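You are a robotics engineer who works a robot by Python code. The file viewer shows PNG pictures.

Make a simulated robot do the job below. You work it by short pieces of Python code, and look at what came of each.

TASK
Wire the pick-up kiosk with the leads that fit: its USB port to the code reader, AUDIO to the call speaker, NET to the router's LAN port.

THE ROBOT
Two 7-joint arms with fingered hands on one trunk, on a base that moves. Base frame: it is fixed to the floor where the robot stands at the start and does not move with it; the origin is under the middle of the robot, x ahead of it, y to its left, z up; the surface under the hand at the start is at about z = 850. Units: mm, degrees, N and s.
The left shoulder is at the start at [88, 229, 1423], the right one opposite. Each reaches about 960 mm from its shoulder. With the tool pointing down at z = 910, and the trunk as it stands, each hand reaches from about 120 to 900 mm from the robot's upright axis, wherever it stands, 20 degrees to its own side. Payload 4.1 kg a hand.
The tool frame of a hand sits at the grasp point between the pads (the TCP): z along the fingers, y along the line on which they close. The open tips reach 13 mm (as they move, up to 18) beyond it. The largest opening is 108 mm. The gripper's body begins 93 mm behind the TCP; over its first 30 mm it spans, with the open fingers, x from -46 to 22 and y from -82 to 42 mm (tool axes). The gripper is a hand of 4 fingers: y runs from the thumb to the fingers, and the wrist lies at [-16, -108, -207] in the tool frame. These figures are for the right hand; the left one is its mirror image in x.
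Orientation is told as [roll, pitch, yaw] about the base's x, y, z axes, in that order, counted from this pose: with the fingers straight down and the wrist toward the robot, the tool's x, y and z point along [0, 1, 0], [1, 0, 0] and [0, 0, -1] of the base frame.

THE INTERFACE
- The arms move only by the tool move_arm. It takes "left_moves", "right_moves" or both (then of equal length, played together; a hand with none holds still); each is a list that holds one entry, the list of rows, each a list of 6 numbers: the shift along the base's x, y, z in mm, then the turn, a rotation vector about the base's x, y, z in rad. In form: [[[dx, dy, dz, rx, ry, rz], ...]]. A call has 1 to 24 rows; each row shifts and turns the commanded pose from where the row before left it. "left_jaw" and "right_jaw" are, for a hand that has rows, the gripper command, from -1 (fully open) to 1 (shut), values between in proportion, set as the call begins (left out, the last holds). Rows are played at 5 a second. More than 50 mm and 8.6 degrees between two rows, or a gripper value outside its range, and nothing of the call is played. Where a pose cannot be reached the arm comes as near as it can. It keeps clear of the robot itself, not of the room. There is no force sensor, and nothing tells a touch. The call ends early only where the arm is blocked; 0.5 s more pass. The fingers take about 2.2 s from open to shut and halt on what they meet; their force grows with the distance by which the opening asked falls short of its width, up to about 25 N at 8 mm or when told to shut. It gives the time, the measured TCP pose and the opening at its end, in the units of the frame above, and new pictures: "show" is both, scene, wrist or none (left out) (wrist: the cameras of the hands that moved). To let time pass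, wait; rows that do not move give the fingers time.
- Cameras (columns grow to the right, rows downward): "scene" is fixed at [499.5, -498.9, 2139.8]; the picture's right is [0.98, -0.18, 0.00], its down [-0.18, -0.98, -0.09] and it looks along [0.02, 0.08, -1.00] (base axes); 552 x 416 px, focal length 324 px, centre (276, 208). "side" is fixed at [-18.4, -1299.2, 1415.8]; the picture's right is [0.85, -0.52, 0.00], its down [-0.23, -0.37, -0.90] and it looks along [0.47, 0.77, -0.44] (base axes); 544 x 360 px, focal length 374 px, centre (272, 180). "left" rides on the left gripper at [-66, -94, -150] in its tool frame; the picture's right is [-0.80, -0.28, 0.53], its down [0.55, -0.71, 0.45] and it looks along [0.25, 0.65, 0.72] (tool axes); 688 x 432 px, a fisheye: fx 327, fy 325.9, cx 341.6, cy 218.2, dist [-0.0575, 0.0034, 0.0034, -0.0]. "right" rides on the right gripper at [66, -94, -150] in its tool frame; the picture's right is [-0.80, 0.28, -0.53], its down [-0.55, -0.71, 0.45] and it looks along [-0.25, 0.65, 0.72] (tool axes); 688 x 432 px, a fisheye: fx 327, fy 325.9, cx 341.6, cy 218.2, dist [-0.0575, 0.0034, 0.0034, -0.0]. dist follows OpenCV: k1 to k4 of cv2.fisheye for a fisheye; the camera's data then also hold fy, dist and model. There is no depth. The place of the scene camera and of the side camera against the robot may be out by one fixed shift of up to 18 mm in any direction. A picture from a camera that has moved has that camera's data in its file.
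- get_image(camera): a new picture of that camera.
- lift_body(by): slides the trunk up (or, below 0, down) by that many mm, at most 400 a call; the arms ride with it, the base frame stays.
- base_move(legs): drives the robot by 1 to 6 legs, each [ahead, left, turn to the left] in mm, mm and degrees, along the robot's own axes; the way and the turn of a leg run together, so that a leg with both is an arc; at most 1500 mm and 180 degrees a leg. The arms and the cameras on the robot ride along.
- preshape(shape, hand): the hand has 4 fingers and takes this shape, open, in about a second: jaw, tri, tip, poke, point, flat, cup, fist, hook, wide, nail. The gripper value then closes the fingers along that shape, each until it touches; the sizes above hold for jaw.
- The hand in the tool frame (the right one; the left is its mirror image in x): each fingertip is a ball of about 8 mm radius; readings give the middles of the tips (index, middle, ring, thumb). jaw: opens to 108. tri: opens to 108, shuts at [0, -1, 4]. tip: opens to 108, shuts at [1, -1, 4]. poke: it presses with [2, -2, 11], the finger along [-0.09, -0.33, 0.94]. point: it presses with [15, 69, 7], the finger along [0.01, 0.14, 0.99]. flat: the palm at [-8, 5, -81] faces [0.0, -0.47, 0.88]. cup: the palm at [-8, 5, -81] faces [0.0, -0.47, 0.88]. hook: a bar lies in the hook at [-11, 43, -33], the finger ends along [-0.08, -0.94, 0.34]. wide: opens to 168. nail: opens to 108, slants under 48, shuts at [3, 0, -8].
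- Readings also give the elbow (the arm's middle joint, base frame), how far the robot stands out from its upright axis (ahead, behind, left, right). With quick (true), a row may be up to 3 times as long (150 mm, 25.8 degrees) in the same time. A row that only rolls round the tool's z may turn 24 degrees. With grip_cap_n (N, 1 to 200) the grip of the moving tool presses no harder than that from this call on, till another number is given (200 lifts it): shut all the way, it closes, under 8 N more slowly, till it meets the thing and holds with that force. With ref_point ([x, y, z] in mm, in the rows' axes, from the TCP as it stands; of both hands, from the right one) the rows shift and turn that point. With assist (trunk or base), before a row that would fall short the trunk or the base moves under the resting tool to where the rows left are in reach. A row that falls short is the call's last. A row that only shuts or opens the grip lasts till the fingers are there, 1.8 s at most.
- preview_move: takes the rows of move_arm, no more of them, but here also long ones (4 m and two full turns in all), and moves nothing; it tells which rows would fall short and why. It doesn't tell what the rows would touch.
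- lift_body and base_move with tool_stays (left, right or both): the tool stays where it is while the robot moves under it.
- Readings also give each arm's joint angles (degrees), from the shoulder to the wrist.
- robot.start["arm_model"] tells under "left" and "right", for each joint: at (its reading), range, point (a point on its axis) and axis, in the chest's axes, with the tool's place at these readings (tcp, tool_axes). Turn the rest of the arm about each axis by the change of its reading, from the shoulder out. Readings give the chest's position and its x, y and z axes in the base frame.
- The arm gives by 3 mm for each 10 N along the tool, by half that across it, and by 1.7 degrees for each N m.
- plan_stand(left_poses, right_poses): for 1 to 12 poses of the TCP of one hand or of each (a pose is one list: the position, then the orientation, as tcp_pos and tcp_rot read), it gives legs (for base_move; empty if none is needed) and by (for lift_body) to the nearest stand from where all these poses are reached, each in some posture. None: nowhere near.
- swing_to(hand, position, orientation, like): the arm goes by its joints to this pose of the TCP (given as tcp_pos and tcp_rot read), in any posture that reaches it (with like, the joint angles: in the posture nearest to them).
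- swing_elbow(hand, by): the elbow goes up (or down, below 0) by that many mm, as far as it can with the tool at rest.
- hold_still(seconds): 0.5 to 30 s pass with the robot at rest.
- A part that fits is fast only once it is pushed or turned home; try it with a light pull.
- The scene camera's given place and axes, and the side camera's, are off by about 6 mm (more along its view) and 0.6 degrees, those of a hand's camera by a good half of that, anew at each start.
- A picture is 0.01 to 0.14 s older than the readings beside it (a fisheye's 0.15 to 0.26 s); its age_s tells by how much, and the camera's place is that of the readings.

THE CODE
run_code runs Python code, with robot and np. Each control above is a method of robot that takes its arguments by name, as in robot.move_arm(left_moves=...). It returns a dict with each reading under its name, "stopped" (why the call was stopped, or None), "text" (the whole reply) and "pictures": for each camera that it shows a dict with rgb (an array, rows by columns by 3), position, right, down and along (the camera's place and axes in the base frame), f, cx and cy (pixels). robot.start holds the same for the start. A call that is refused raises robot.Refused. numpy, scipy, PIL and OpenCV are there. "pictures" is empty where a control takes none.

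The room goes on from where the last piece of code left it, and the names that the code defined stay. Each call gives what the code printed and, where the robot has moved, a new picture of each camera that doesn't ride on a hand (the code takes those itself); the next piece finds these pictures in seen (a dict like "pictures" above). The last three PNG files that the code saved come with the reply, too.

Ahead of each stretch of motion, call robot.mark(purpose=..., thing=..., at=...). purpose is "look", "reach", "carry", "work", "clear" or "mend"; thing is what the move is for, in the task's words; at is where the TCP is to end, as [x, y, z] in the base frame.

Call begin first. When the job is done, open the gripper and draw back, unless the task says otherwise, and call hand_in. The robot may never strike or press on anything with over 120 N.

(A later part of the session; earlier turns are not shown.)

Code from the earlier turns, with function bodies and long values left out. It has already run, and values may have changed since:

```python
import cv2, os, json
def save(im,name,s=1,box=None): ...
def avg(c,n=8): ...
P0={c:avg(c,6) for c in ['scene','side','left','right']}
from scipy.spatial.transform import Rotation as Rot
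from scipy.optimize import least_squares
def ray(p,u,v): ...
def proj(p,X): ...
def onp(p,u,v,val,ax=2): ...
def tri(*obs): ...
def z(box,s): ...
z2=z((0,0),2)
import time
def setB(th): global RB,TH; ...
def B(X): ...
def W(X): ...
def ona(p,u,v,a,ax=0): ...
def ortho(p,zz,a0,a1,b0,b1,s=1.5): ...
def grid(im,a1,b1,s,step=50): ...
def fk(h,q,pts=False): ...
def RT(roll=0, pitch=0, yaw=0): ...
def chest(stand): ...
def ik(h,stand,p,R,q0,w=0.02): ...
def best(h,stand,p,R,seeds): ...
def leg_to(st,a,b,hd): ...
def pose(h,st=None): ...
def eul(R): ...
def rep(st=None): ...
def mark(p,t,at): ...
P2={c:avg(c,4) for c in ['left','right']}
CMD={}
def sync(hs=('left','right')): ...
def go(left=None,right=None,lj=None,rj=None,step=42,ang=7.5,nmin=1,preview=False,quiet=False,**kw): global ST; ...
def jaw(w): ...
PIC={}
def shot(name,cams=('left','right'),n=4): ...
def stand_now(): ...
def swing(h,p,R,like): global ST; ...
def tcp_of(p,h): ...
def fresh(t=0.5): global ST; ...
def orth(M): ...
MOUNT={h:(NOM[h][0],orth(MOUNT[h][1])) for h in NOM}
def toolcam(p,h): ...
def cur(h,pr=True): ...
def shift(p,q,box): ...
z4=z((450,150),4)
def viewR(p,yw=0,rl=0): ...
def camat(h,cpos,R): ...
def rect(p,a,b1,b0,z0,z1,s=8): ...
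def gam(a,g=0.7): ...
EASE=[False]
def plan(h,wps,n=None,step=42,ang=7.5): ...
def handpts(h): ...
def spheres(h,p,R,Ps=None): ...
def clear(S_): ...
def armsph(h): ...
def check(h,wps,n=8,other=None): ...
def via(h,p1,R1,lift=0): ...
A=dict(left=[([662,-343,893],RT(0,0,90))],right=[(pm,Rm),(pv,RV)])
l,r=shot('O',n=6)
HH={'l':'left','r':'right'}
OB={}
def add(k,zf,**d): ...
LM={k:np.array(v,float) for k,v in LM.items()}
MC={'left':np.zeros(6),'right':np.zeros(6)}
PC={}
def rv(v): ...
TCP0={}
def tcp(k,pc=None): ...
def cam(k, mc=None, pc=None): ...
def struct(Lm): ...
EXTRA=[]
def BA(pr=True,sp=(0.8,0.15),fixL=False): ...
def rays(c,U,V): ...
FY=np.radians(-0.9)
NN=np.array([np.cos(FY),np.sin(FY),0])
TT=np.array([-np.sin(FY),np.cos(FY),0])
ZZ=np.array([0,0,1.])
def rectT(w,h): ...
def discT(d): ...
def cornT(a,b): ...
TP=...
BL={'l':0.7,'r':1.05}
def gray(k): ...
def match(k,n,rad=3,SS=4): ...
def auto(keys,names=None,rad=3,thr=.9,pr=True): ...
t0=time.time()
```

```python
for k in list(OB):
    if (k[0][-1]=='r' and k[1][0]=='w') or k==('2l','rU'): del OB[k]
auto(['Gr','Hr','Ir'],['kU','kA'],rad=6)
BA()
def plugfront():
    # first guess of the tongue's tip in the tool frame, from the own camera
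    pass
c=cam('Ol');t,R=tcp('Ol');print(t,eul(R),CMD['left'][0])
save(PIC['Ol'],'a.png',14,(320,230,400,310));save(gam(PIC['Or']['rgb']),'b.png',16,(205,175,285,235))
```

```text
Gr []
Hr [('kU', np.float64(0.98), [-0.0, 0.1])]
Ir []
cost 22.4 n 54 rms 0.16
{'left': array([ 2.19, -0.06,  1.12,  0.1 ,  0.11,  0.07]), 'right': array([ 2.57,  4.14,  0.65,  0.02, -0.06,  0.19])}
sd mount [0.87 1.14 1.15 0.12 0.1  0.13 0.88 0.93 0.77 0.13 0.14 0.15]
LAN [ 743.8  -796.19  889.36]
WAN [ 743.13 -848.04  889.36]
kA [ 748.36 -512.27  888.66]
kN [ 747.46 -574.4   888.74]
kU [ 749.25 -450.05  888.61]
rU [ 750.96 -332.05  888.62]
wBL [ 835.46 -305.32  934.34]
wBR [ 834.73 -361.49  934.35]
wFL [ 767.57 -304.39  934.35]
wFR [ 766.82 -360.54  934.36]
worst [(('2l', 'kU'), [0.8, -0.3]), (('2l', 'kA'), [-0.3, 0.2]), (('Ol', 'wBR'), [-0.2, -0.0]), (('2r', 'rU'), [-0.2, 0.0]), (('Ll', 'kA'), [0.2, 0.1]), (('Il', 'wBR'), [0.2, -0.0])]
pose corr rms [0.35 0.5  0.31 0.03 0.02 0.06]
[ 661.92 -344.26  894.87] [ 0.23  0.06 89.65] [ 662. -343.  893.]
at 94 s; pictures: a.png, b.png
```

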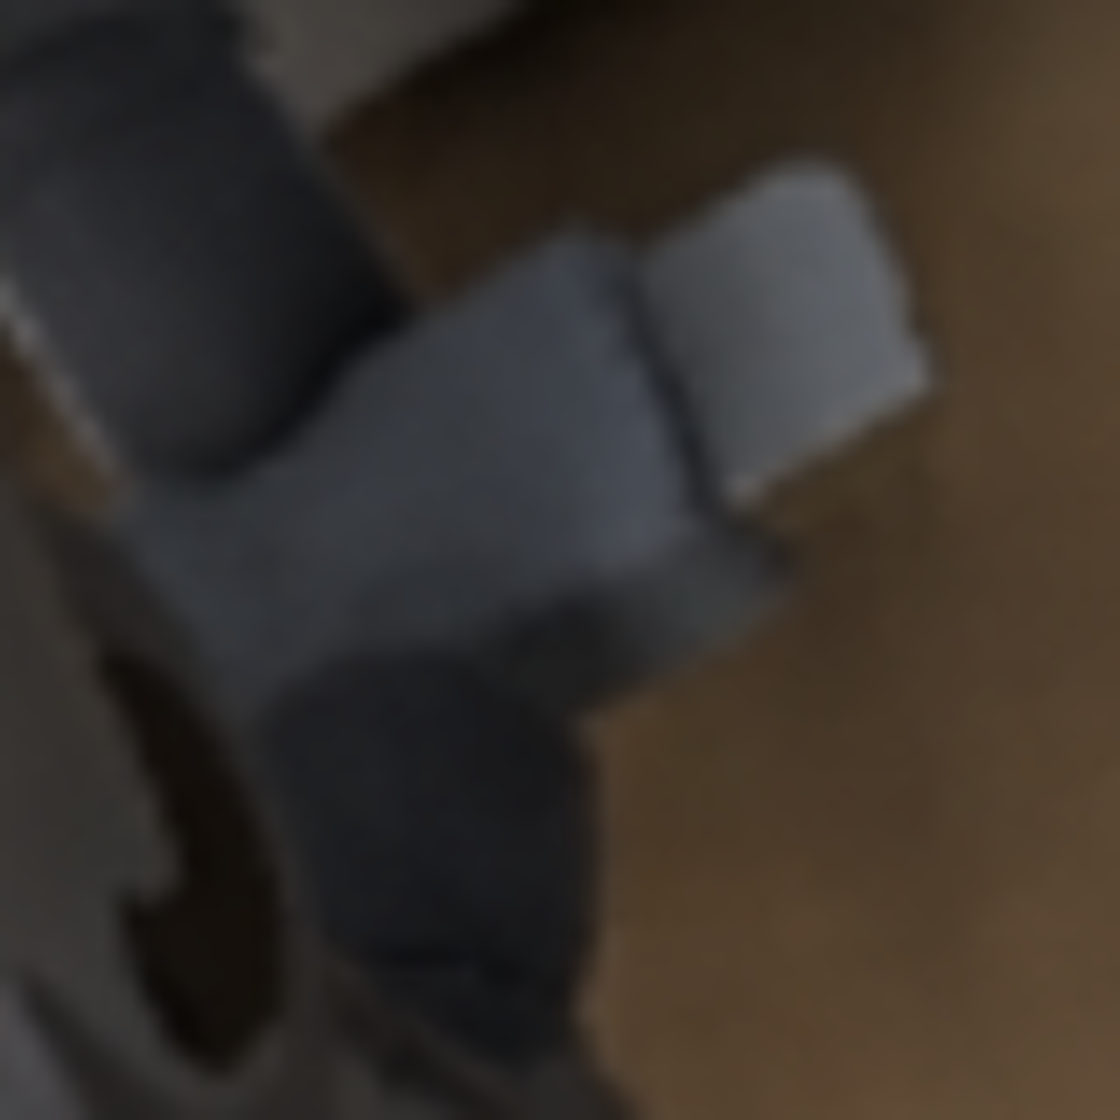

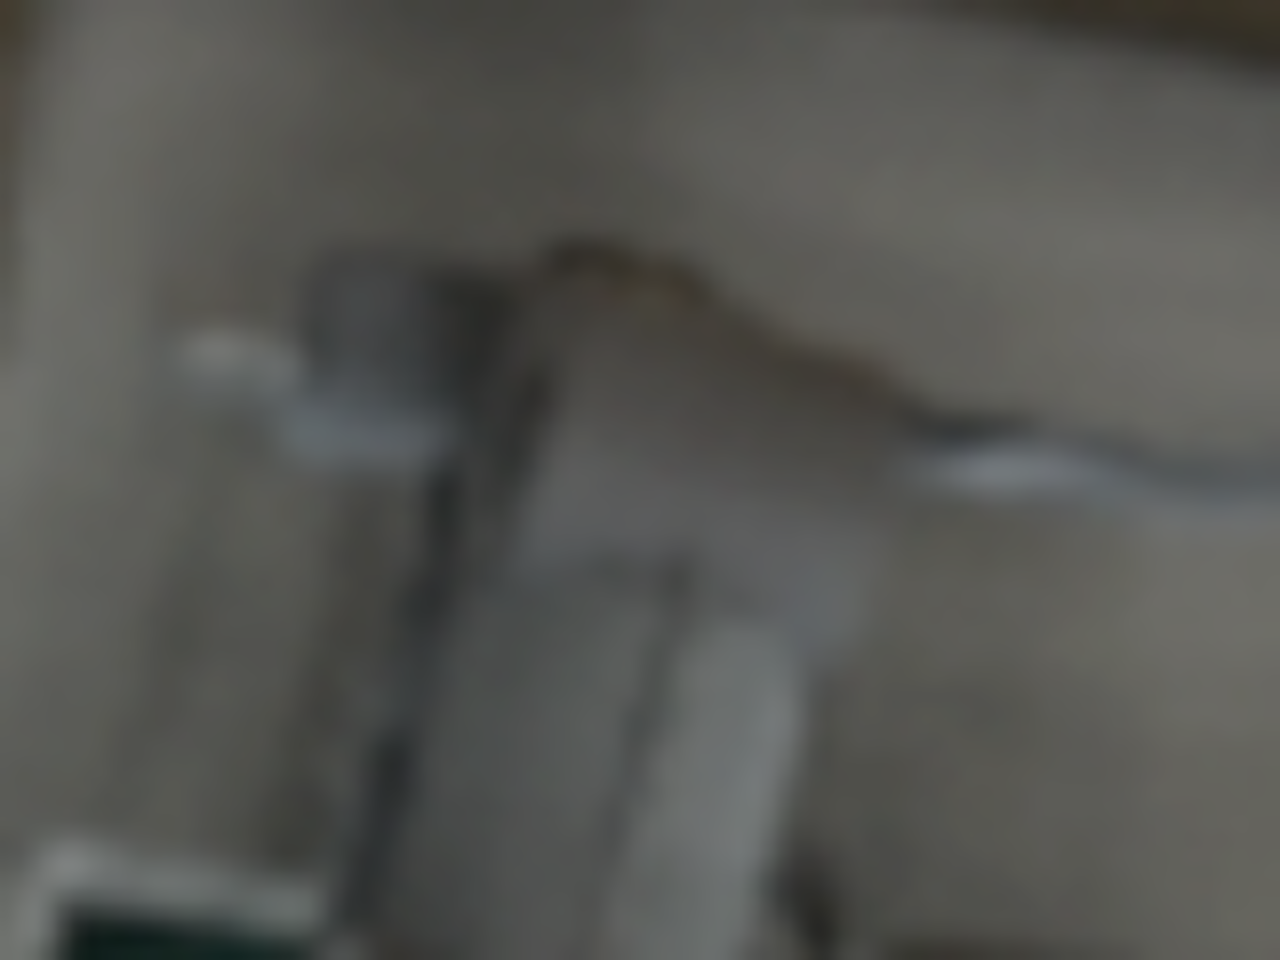

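```python
def box(x0,x1,w,h): return np.array([[x,y,zz] for x in(x0,x1) for y in(-w/2,w/2) for zz in(-h/2,h/2)])
ED=[(0,1),(2,3),(4,5),(6,7),(0,2),(1,3),(4,6),(5,7),(0,4),(1,5),(2,6),(3,7)]
def plugR(a): return Rot.from_euler('xyz',a,degrees=True).as_matrix()
def overlay(k,bx,s,items,g=0.7,flip=False):
    c=cam(k);a=gam(PIC[k]['rgb'],g)[bx[1]:bx[3],bx[0]:bx[2]];a=cv2.resize(np.ascontiguousarray(a),None,fx=s,fy=s,interpolation=cv2.INTER_CUBIC)
    for Pt,edges,col in items:
        uv=(np.atleast_2d(proj(c,Pt))-bx[:2]+.5)*s-.5
        for i,j in edges: cv2.line(a,tuple((uv[i]*16).astype(int)),tuple((uv[j]*16).astype(int)),col,1,cv2.LINE_AA,4)
    return np.ascontiguousarray(a[::-1,::-1]) if flip else a
def plugitems(p,R,dm): return [(box(-dm[0],0,dm[1],dm[2])@R.T+p,ED,(255,255,0)),(box(0,dm[3],dm[4],dm[5])@R.T+p,ED,(0,255,255))]
def portitem(n,w,h): return (np.array([LM[n]+i*w/2*TT+j*h/2*ZZ for i,j in[(-1,-1),(1,-1),(1,1),(-1,1)]]),[(0,1),(1,2),(2,3),(3,0)],(255,0,0))
zl_=z((320,230),14);zr_=z((205,175),16);cl=cam('Ol');cr=cam('Or')
def f(x):
    p=x[:3];R=plugR(x[3:6]);w,h,tl,tw,th=x[6:];r=[]
    for c,zf,sg,lst in [(cl,zl_,.3,[((0,w/2,h/2),(572,222)),((0,-w/2,h/2),(703,515)),((0,-w/2,-h/2),(800,570)),((tl,-tw/2,-th/2),(948,380)),((tl,tw/2,th/2),(815,148))]),(cr,zr_,.5,[((0,-w/2,-h/2),(312,245)),((0,-w/2,h/2),(285,395)),((0,w/2,h/2),(272,465)),((tl,0,0),(165,358))])]:
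        for X,uv in lst: r+=list((proj(c,p+R@np.array(X))-zf(*uv))/sg)
    def ln(c,zf,X0,X1,uvs,sg):
        a,b=proj(c,[p+R@np.array(X0),p+R@np.array(X1)]);n=np.array([a[1]-b[1],b[0]-a[0]]);n/=np.linalg.norm(n);return [n@(np.array(zf(*uv))-a)/sg for uv in uvs]
    r+=ln(cl,zl_,(0,w/2,h/2),(-20,w/2,h/2),[(540,243),(440,303),(150,480)],.3)+ln(cl,zl_,(0,-w/2,-h/2),(-12,-w/2,-h/2),[(750,615),(620,700)],.3)+ln(cl,zl_,(0,tw/2,th/2),(tl,tw/2,th/2),[(670,238),(770,177)],.25)+ln(cl,zl_,(0,-tw/2,-th/2),(tl,-tw/2,-th/2),[(780,490),(900,412)],.25)
    return np.r_[r,x[3]/2,x[4]/4,(th-4.6)/.3,(tw-12.2)/.5]
s=least_squares(f,[682,-344,899,0,0,0,15,9.5,10,12,4.6]);x=s.x;print(x,np.sqrt(np.diag(np.linalg.inv(s.jac.T@s.jac))),s.fun.round(1))
t,R=tcp('Ol');print('in tool',R.T@(x[:3]-t))
dm=[27,*x[6:]]
save(overlay('Ol',(320,230,400,310),14,plugitems(x[:3],plugR(x[3:6]),dm)),'a.png');save(overlay('Or',(205,175,285,235),16,plugitems(x[:3],plugR(x[3:6]),dm),flip=True),'b.png')
```

```text
[ 681.25 -342.73  898.73    2.1    -0.54    0.03   14.8     8.39    9.29   10.02    4.05] [0.13 0.19 0.27 1.07 1.11 0.76 0.22 0.31 0.15 0.21 0.27] [-0.6 -2.2  0.2 -0.6  0.8  1.2  1.   0.8 -1.4  0.4  0.6  1.9  1.2  0.9  1.4 -0.5 -2.4 -2.4 -2.1 -0.8  2.5 -1.3 -1.9 -1.1  0.3 -1.2 -1.2  1.  -0.1
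 -1.8 -4.4]
in tool [-19.3    1.64  -3.94]
at 94 s; pictures: a.png, b.png
```

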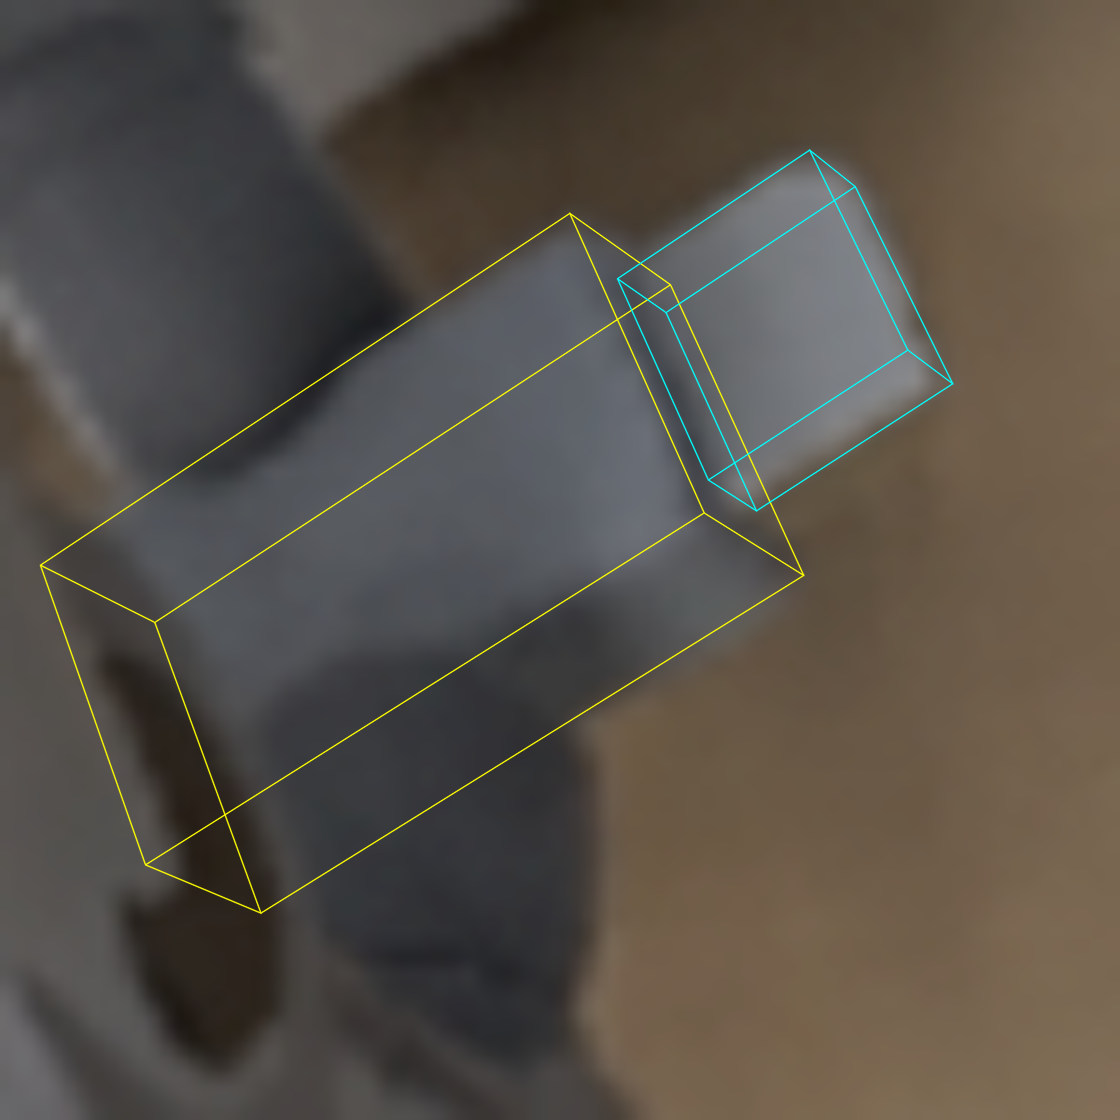

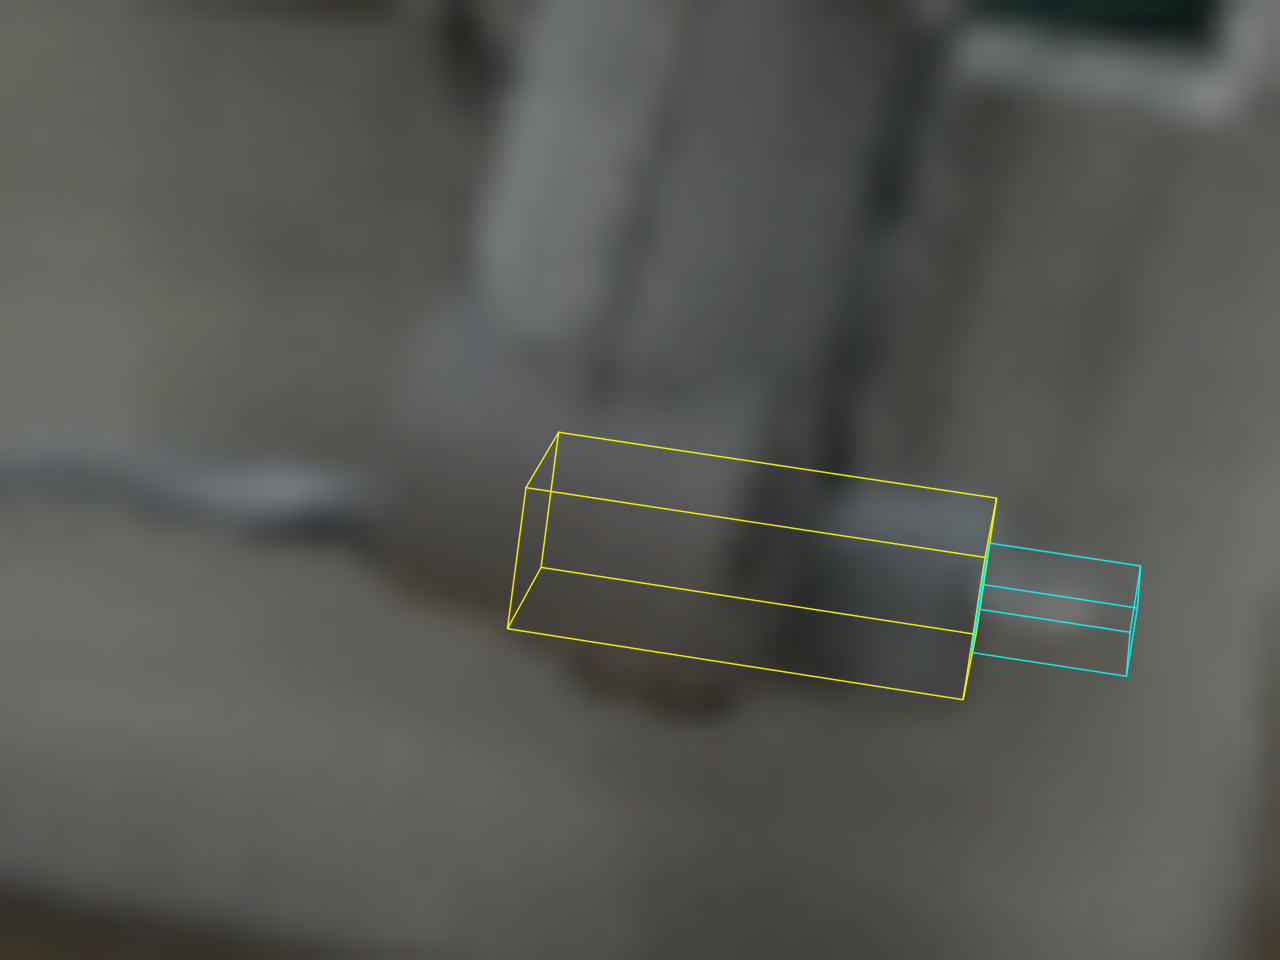

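```python
PL=dict(p=R.T@(x[:3]-t),R=R.T@plugR([0,x[4],x[5]]),dm=[27,15,9,9.3,10.5,3.5])
LM['rU'][1]=-332.15
def plug_at(k):
    t,R=tcp(k);return t+R@PL['p'],R@PL['R']
def nudge(h,d,rot=(0,0,0),about=None,**kw):
    p,R=CMD[h];Q=rv(rot);p2=p+np.array(d,float)
    if about is not None: p2=p2+(about-Q@about)
    go(**{h:[(p2,Q@R)]},**kw)
p,Rp=plug_at('Ol');tgt=LM['rU']-NN*(9.3+5);print(tgt-p)
mark('carry','USB lead to the code reader',CMD['left'][0]+tgt-p)
EASE[0]=True
nudge('left',tgt-p,(0,0,-0.9),about=p-tcp('Ol')[0],step=14)
def look(name,h,port,w,hh,n=6,names=None,rad=3,ba=True):
    shot(name,n=n);auto([name+'l',name+'r'],names,rad)
    if ba: BA(False)
    view(name,h,port,w,hh)
def view(name,h,port,w,hh,s=16):
    p,Rp=plug_at(name+h[0]);tip=p+Rp[:,0]*PL['dm'][3]
    d=tip-LM[port];print('tip - port (n,t,z)',np.array([d@NN,d@TT,d[2]]),'plug rpy',Rot.from_matrix(Rp).as_euler('xyz',degrees=True),'tcp-cmd',tcp(name+h[0])[0]-CMD[h][0])
    for k,fn in [(name+'l','a.png'),(name+'r','b.png')]:
        u=proj(cam(k),p).round().astype(int);bx=(u[0]-36,u[1]-26,u[0]+36,u[1]+26);fl=cam(k)['down'][2]>0
        A_=overlay(k,bx,s,plugitems(p,Rp,PL['dm'])+[portitem(port,w,hh)],flip=fl);B_=overlay(k,bx,s,[],flip=fl)
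        save(np.vstack([A_,B_]),fn)
look('P','left','rU',13.2,5.6,names=['kU','kA','rU','wFL','wFR','wBL','wBR'],ba=False)
save(PIC['Pl'],'c.png',2)
```

```text
[ 55.42  10.81 -10.11]
left [ 715.72 -334.25  885.  ] [ 0.1 -0.2 89.1] dev [-1.68 -2.36  2.11] [0.2 0.1 0. ] w 10.9 q [  78.2   23.6 -118.3   73.2   76.1  -76.4  159.5]
Pl [('wFL', np.float64(0.98), [1.6, -1.0]), ('wFR', np.float64(0.98), [1.6, -1.3]), ('wBL', np.float64(0.99), [1.1, -0.8]), ('wBR', np.float64(0.99), [1.5, -0.8])]
Pr [('kU', np.float64(0.99), [1.8, 0.3]), ('kA', np.float64(0.97), [2.1, 0.2])]
tip - port (n,t,z) [-4.87 -0.3  -0.2 ] plug rpy [ 0.1  -0.8  -0.52] tcp-cmd [ 0.07 -1.73  1.45]
at 96 s; pictures: scene, side, a.png, b.png, c.png
```

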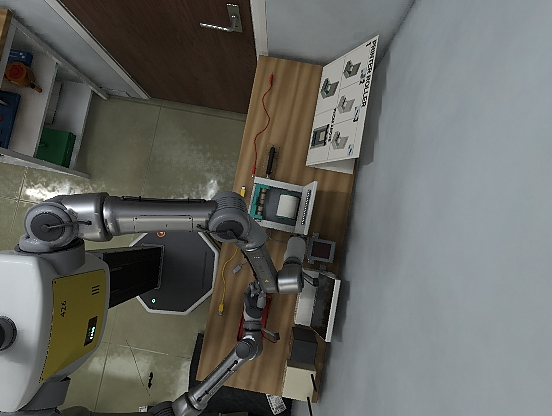

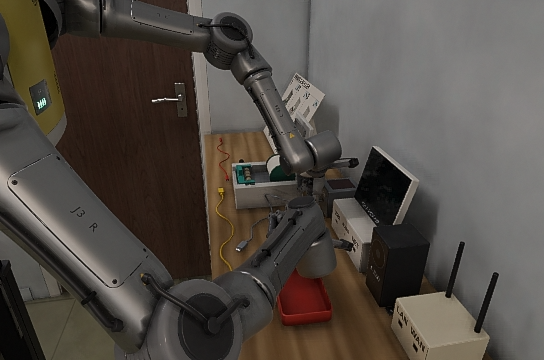

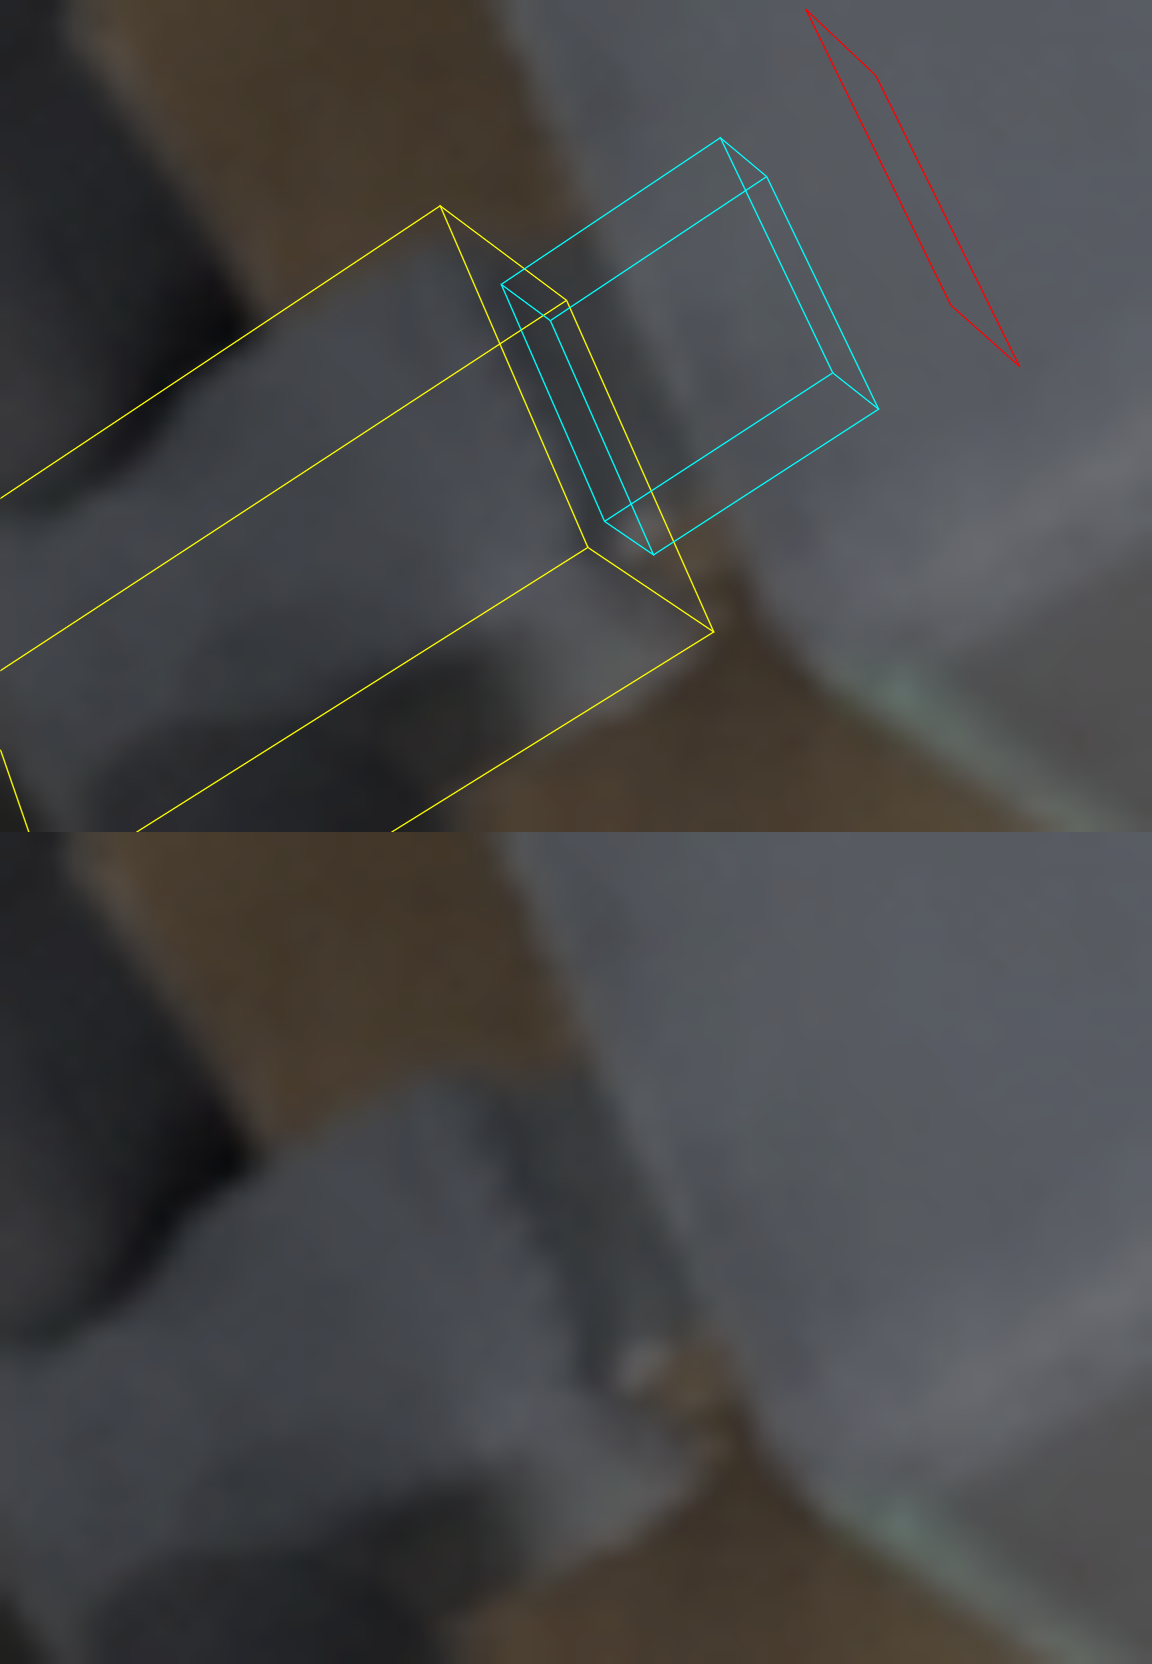

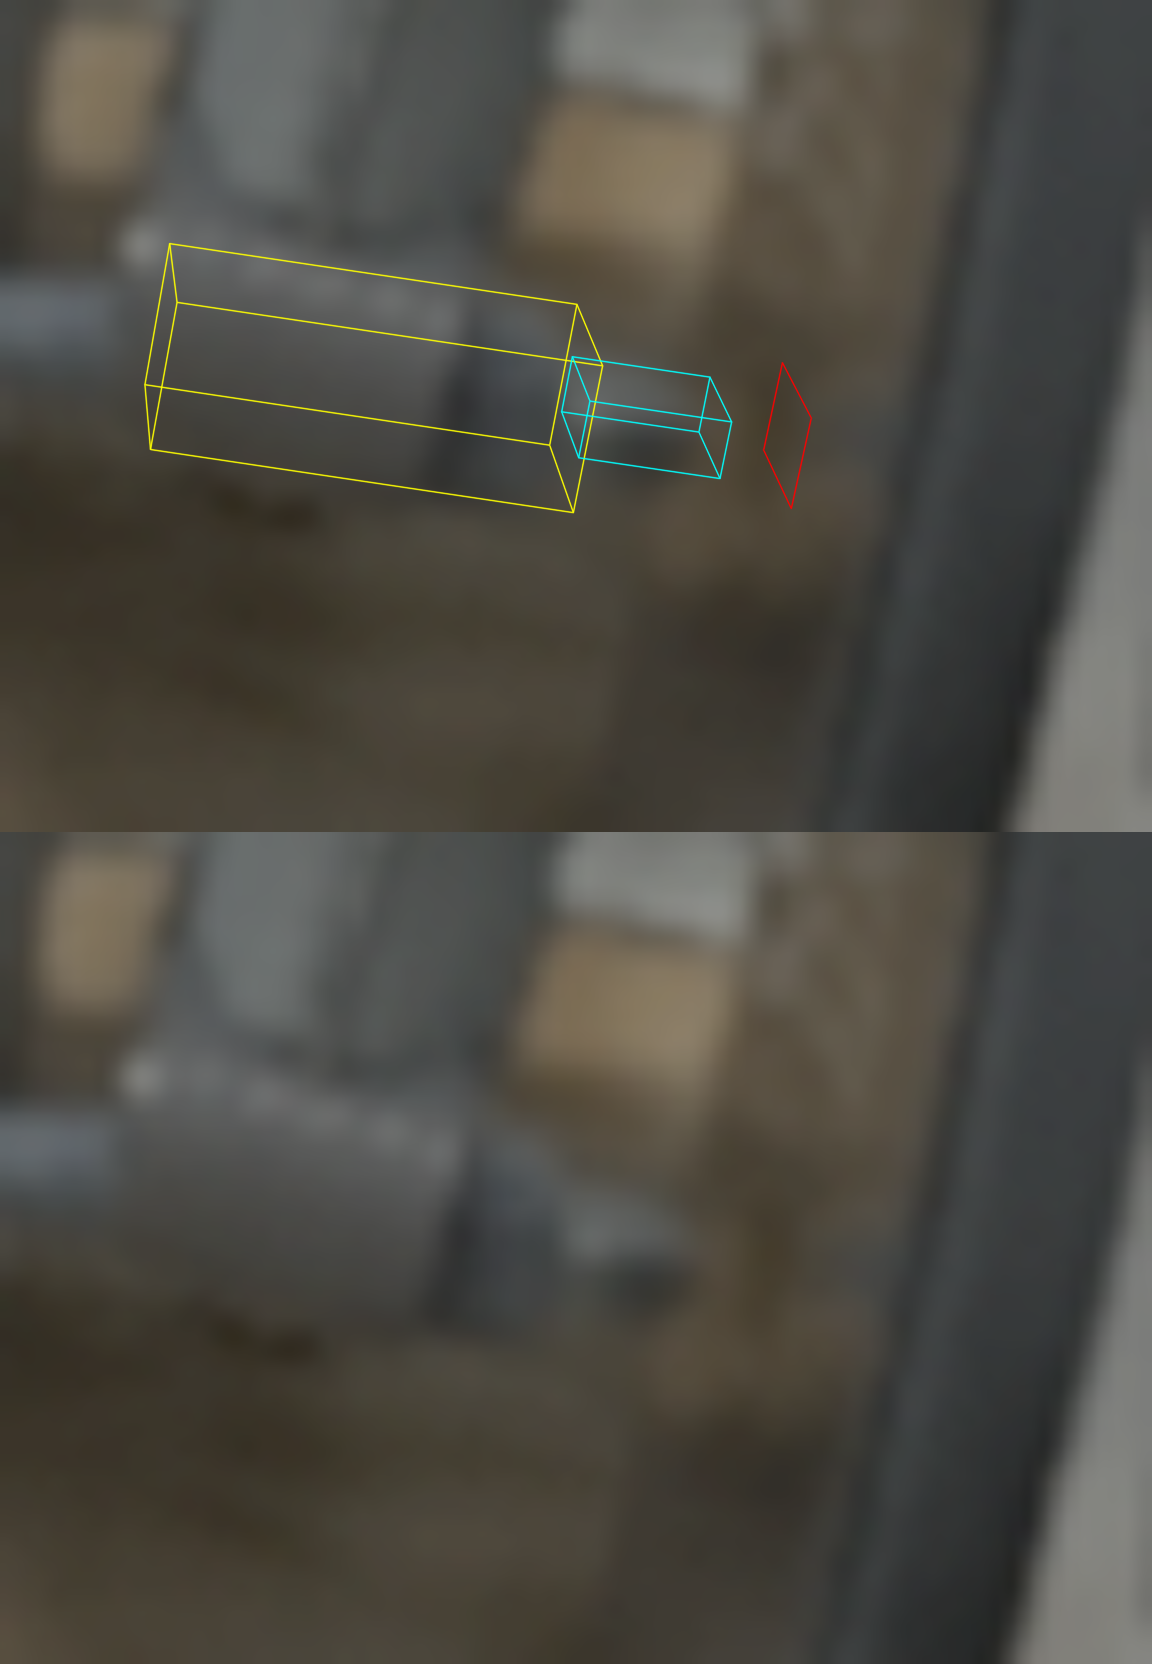

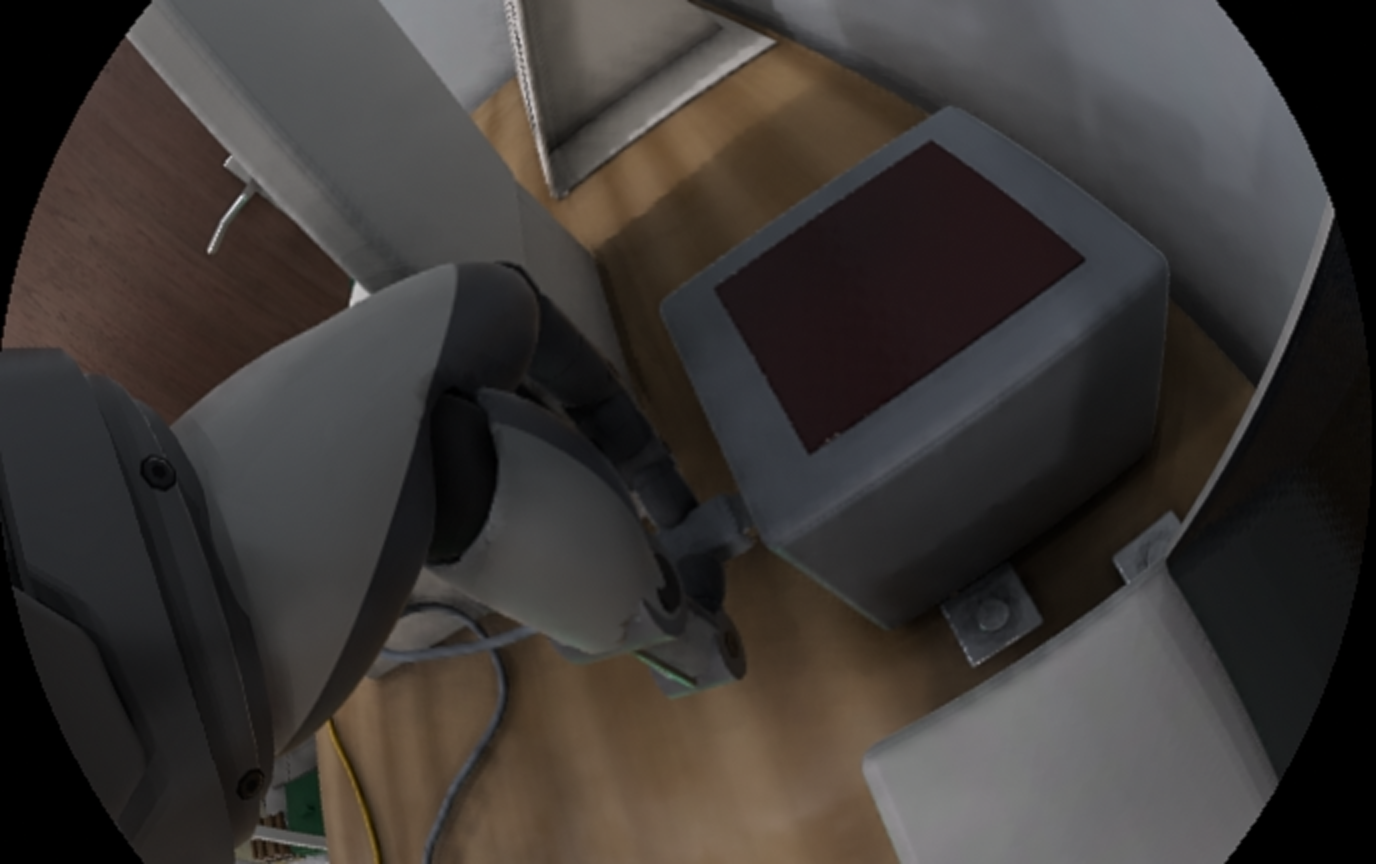

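```python
def avg(c,n=8):
    A_=[]
    for i in range(n+(1 if n>2 else 0)):
        p=robot.get_image(camera=c)['pictures'][c]; A_.append(p['rgb'].astype(float))
    if n>2: A_=A_[1:]
    p=dict(p); p['rgb']=np.clip(np.mean(A_,0)+.5,0,255).astype(np.uint8); return p
shot('P',n=10);auto(['Pl','Pr'],['kU','kA','wFL','wFR','wBL','wBR']);BA()
view('P','left','rU',13.2,5.6)
bx=(325,235,390,295)
def enh(a): 
    a=a.astype(float);lo,hi=np.percentile(a,[1,99]);return np.clip((a-lo)/(hi-lo)*255,0,255).astype(np.uint8)
ims=[cv2.resize(enh(PIC[k]['rgb'][bx[1]:bx[3],bx[0]:bx[2]]),None,fx=10,fy=10,interpolation=cv2.INTER_CUBIC) for k in ['Fl','Nl','Ol','Pl']]
for im in ims:
    for uv in [(358,245),(372,267),(335,262),(364,278)]: cv2.circle(im,((uv[0]-bx[0])*10,(uv[1]-bx[1])*10),2,(255,0,0),-1)
save(np.vstack([np.hstack(ims[:2]),np.hstack(ims[2:])]),'c.png')
```

```text
Pl [('wFL', np.float64(0.98), [1.6, -1.0]), ('wFR', np.float64(0.98), [1.6, -1.3]), ('wBL', np.float64(0.99), [1.1, -0.8]), ('wBR', np.float64(0.99), [1.5, -0.8])]
Pr [('kU', np.float64(0.99), [1.8, 0.3]), ('kA', np.float64(0.97), [2.1, 0.2])]
cost 26.0 n 60 rms 0.16
{'left': array([ 2.43, -0.11,  1.27,  0.08,  0.13,  0.1 ]), 'right': array([ 2.85,  4.2 ,  0.73,  0.04, -0.04,  0.19])}
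sd mount [0.74 1.04 1.06 0.11 0.09 0.12 0.8  0.89 0.68 0.13 0.14 0.14]
LAN [ 743.48 -796.04  889.24]
WAN [ 742.79 -847.88  889.25]
kA [ 748.15 -512.14  888.47]
kN [ 747.24 -574.27  888.55]
kU [ 749.05 -449.91  888.44]
rU [ 750.83 -331.87  888.42]
wBL [ 835.41 -305.17  934.12]
wBR [ 834.65 -361.43  934.11]
wFL [ 767.53 -304.18  934.12]
wFR [ 766.72 -360.39  934.14]
worst [(('2l', 'kU'), [0.8, -0.3]), (('2l', 'kA'), [-0.3, 0.2]), (('2r', 'rU'), [-0.2, 0.0]), (('Ll', 'kA'), [0.2, 0.1]), (('Ol', 'wBR'), [-0.2, -0.0]), (('Il', 'wBR'), [0.2, -0.0])]
pose corr rms [0.35 0.51 0.29 0.04 0.03 0.06]
tip - port (n,t,z) [-5.4  -0.51 -0.01] plug rpy [ 0.12 -0.77 -0.45] tcp-cmd [-0.59 -1.69  1.46]
at 96 s; pictures: a.png, b.png, c.png
```

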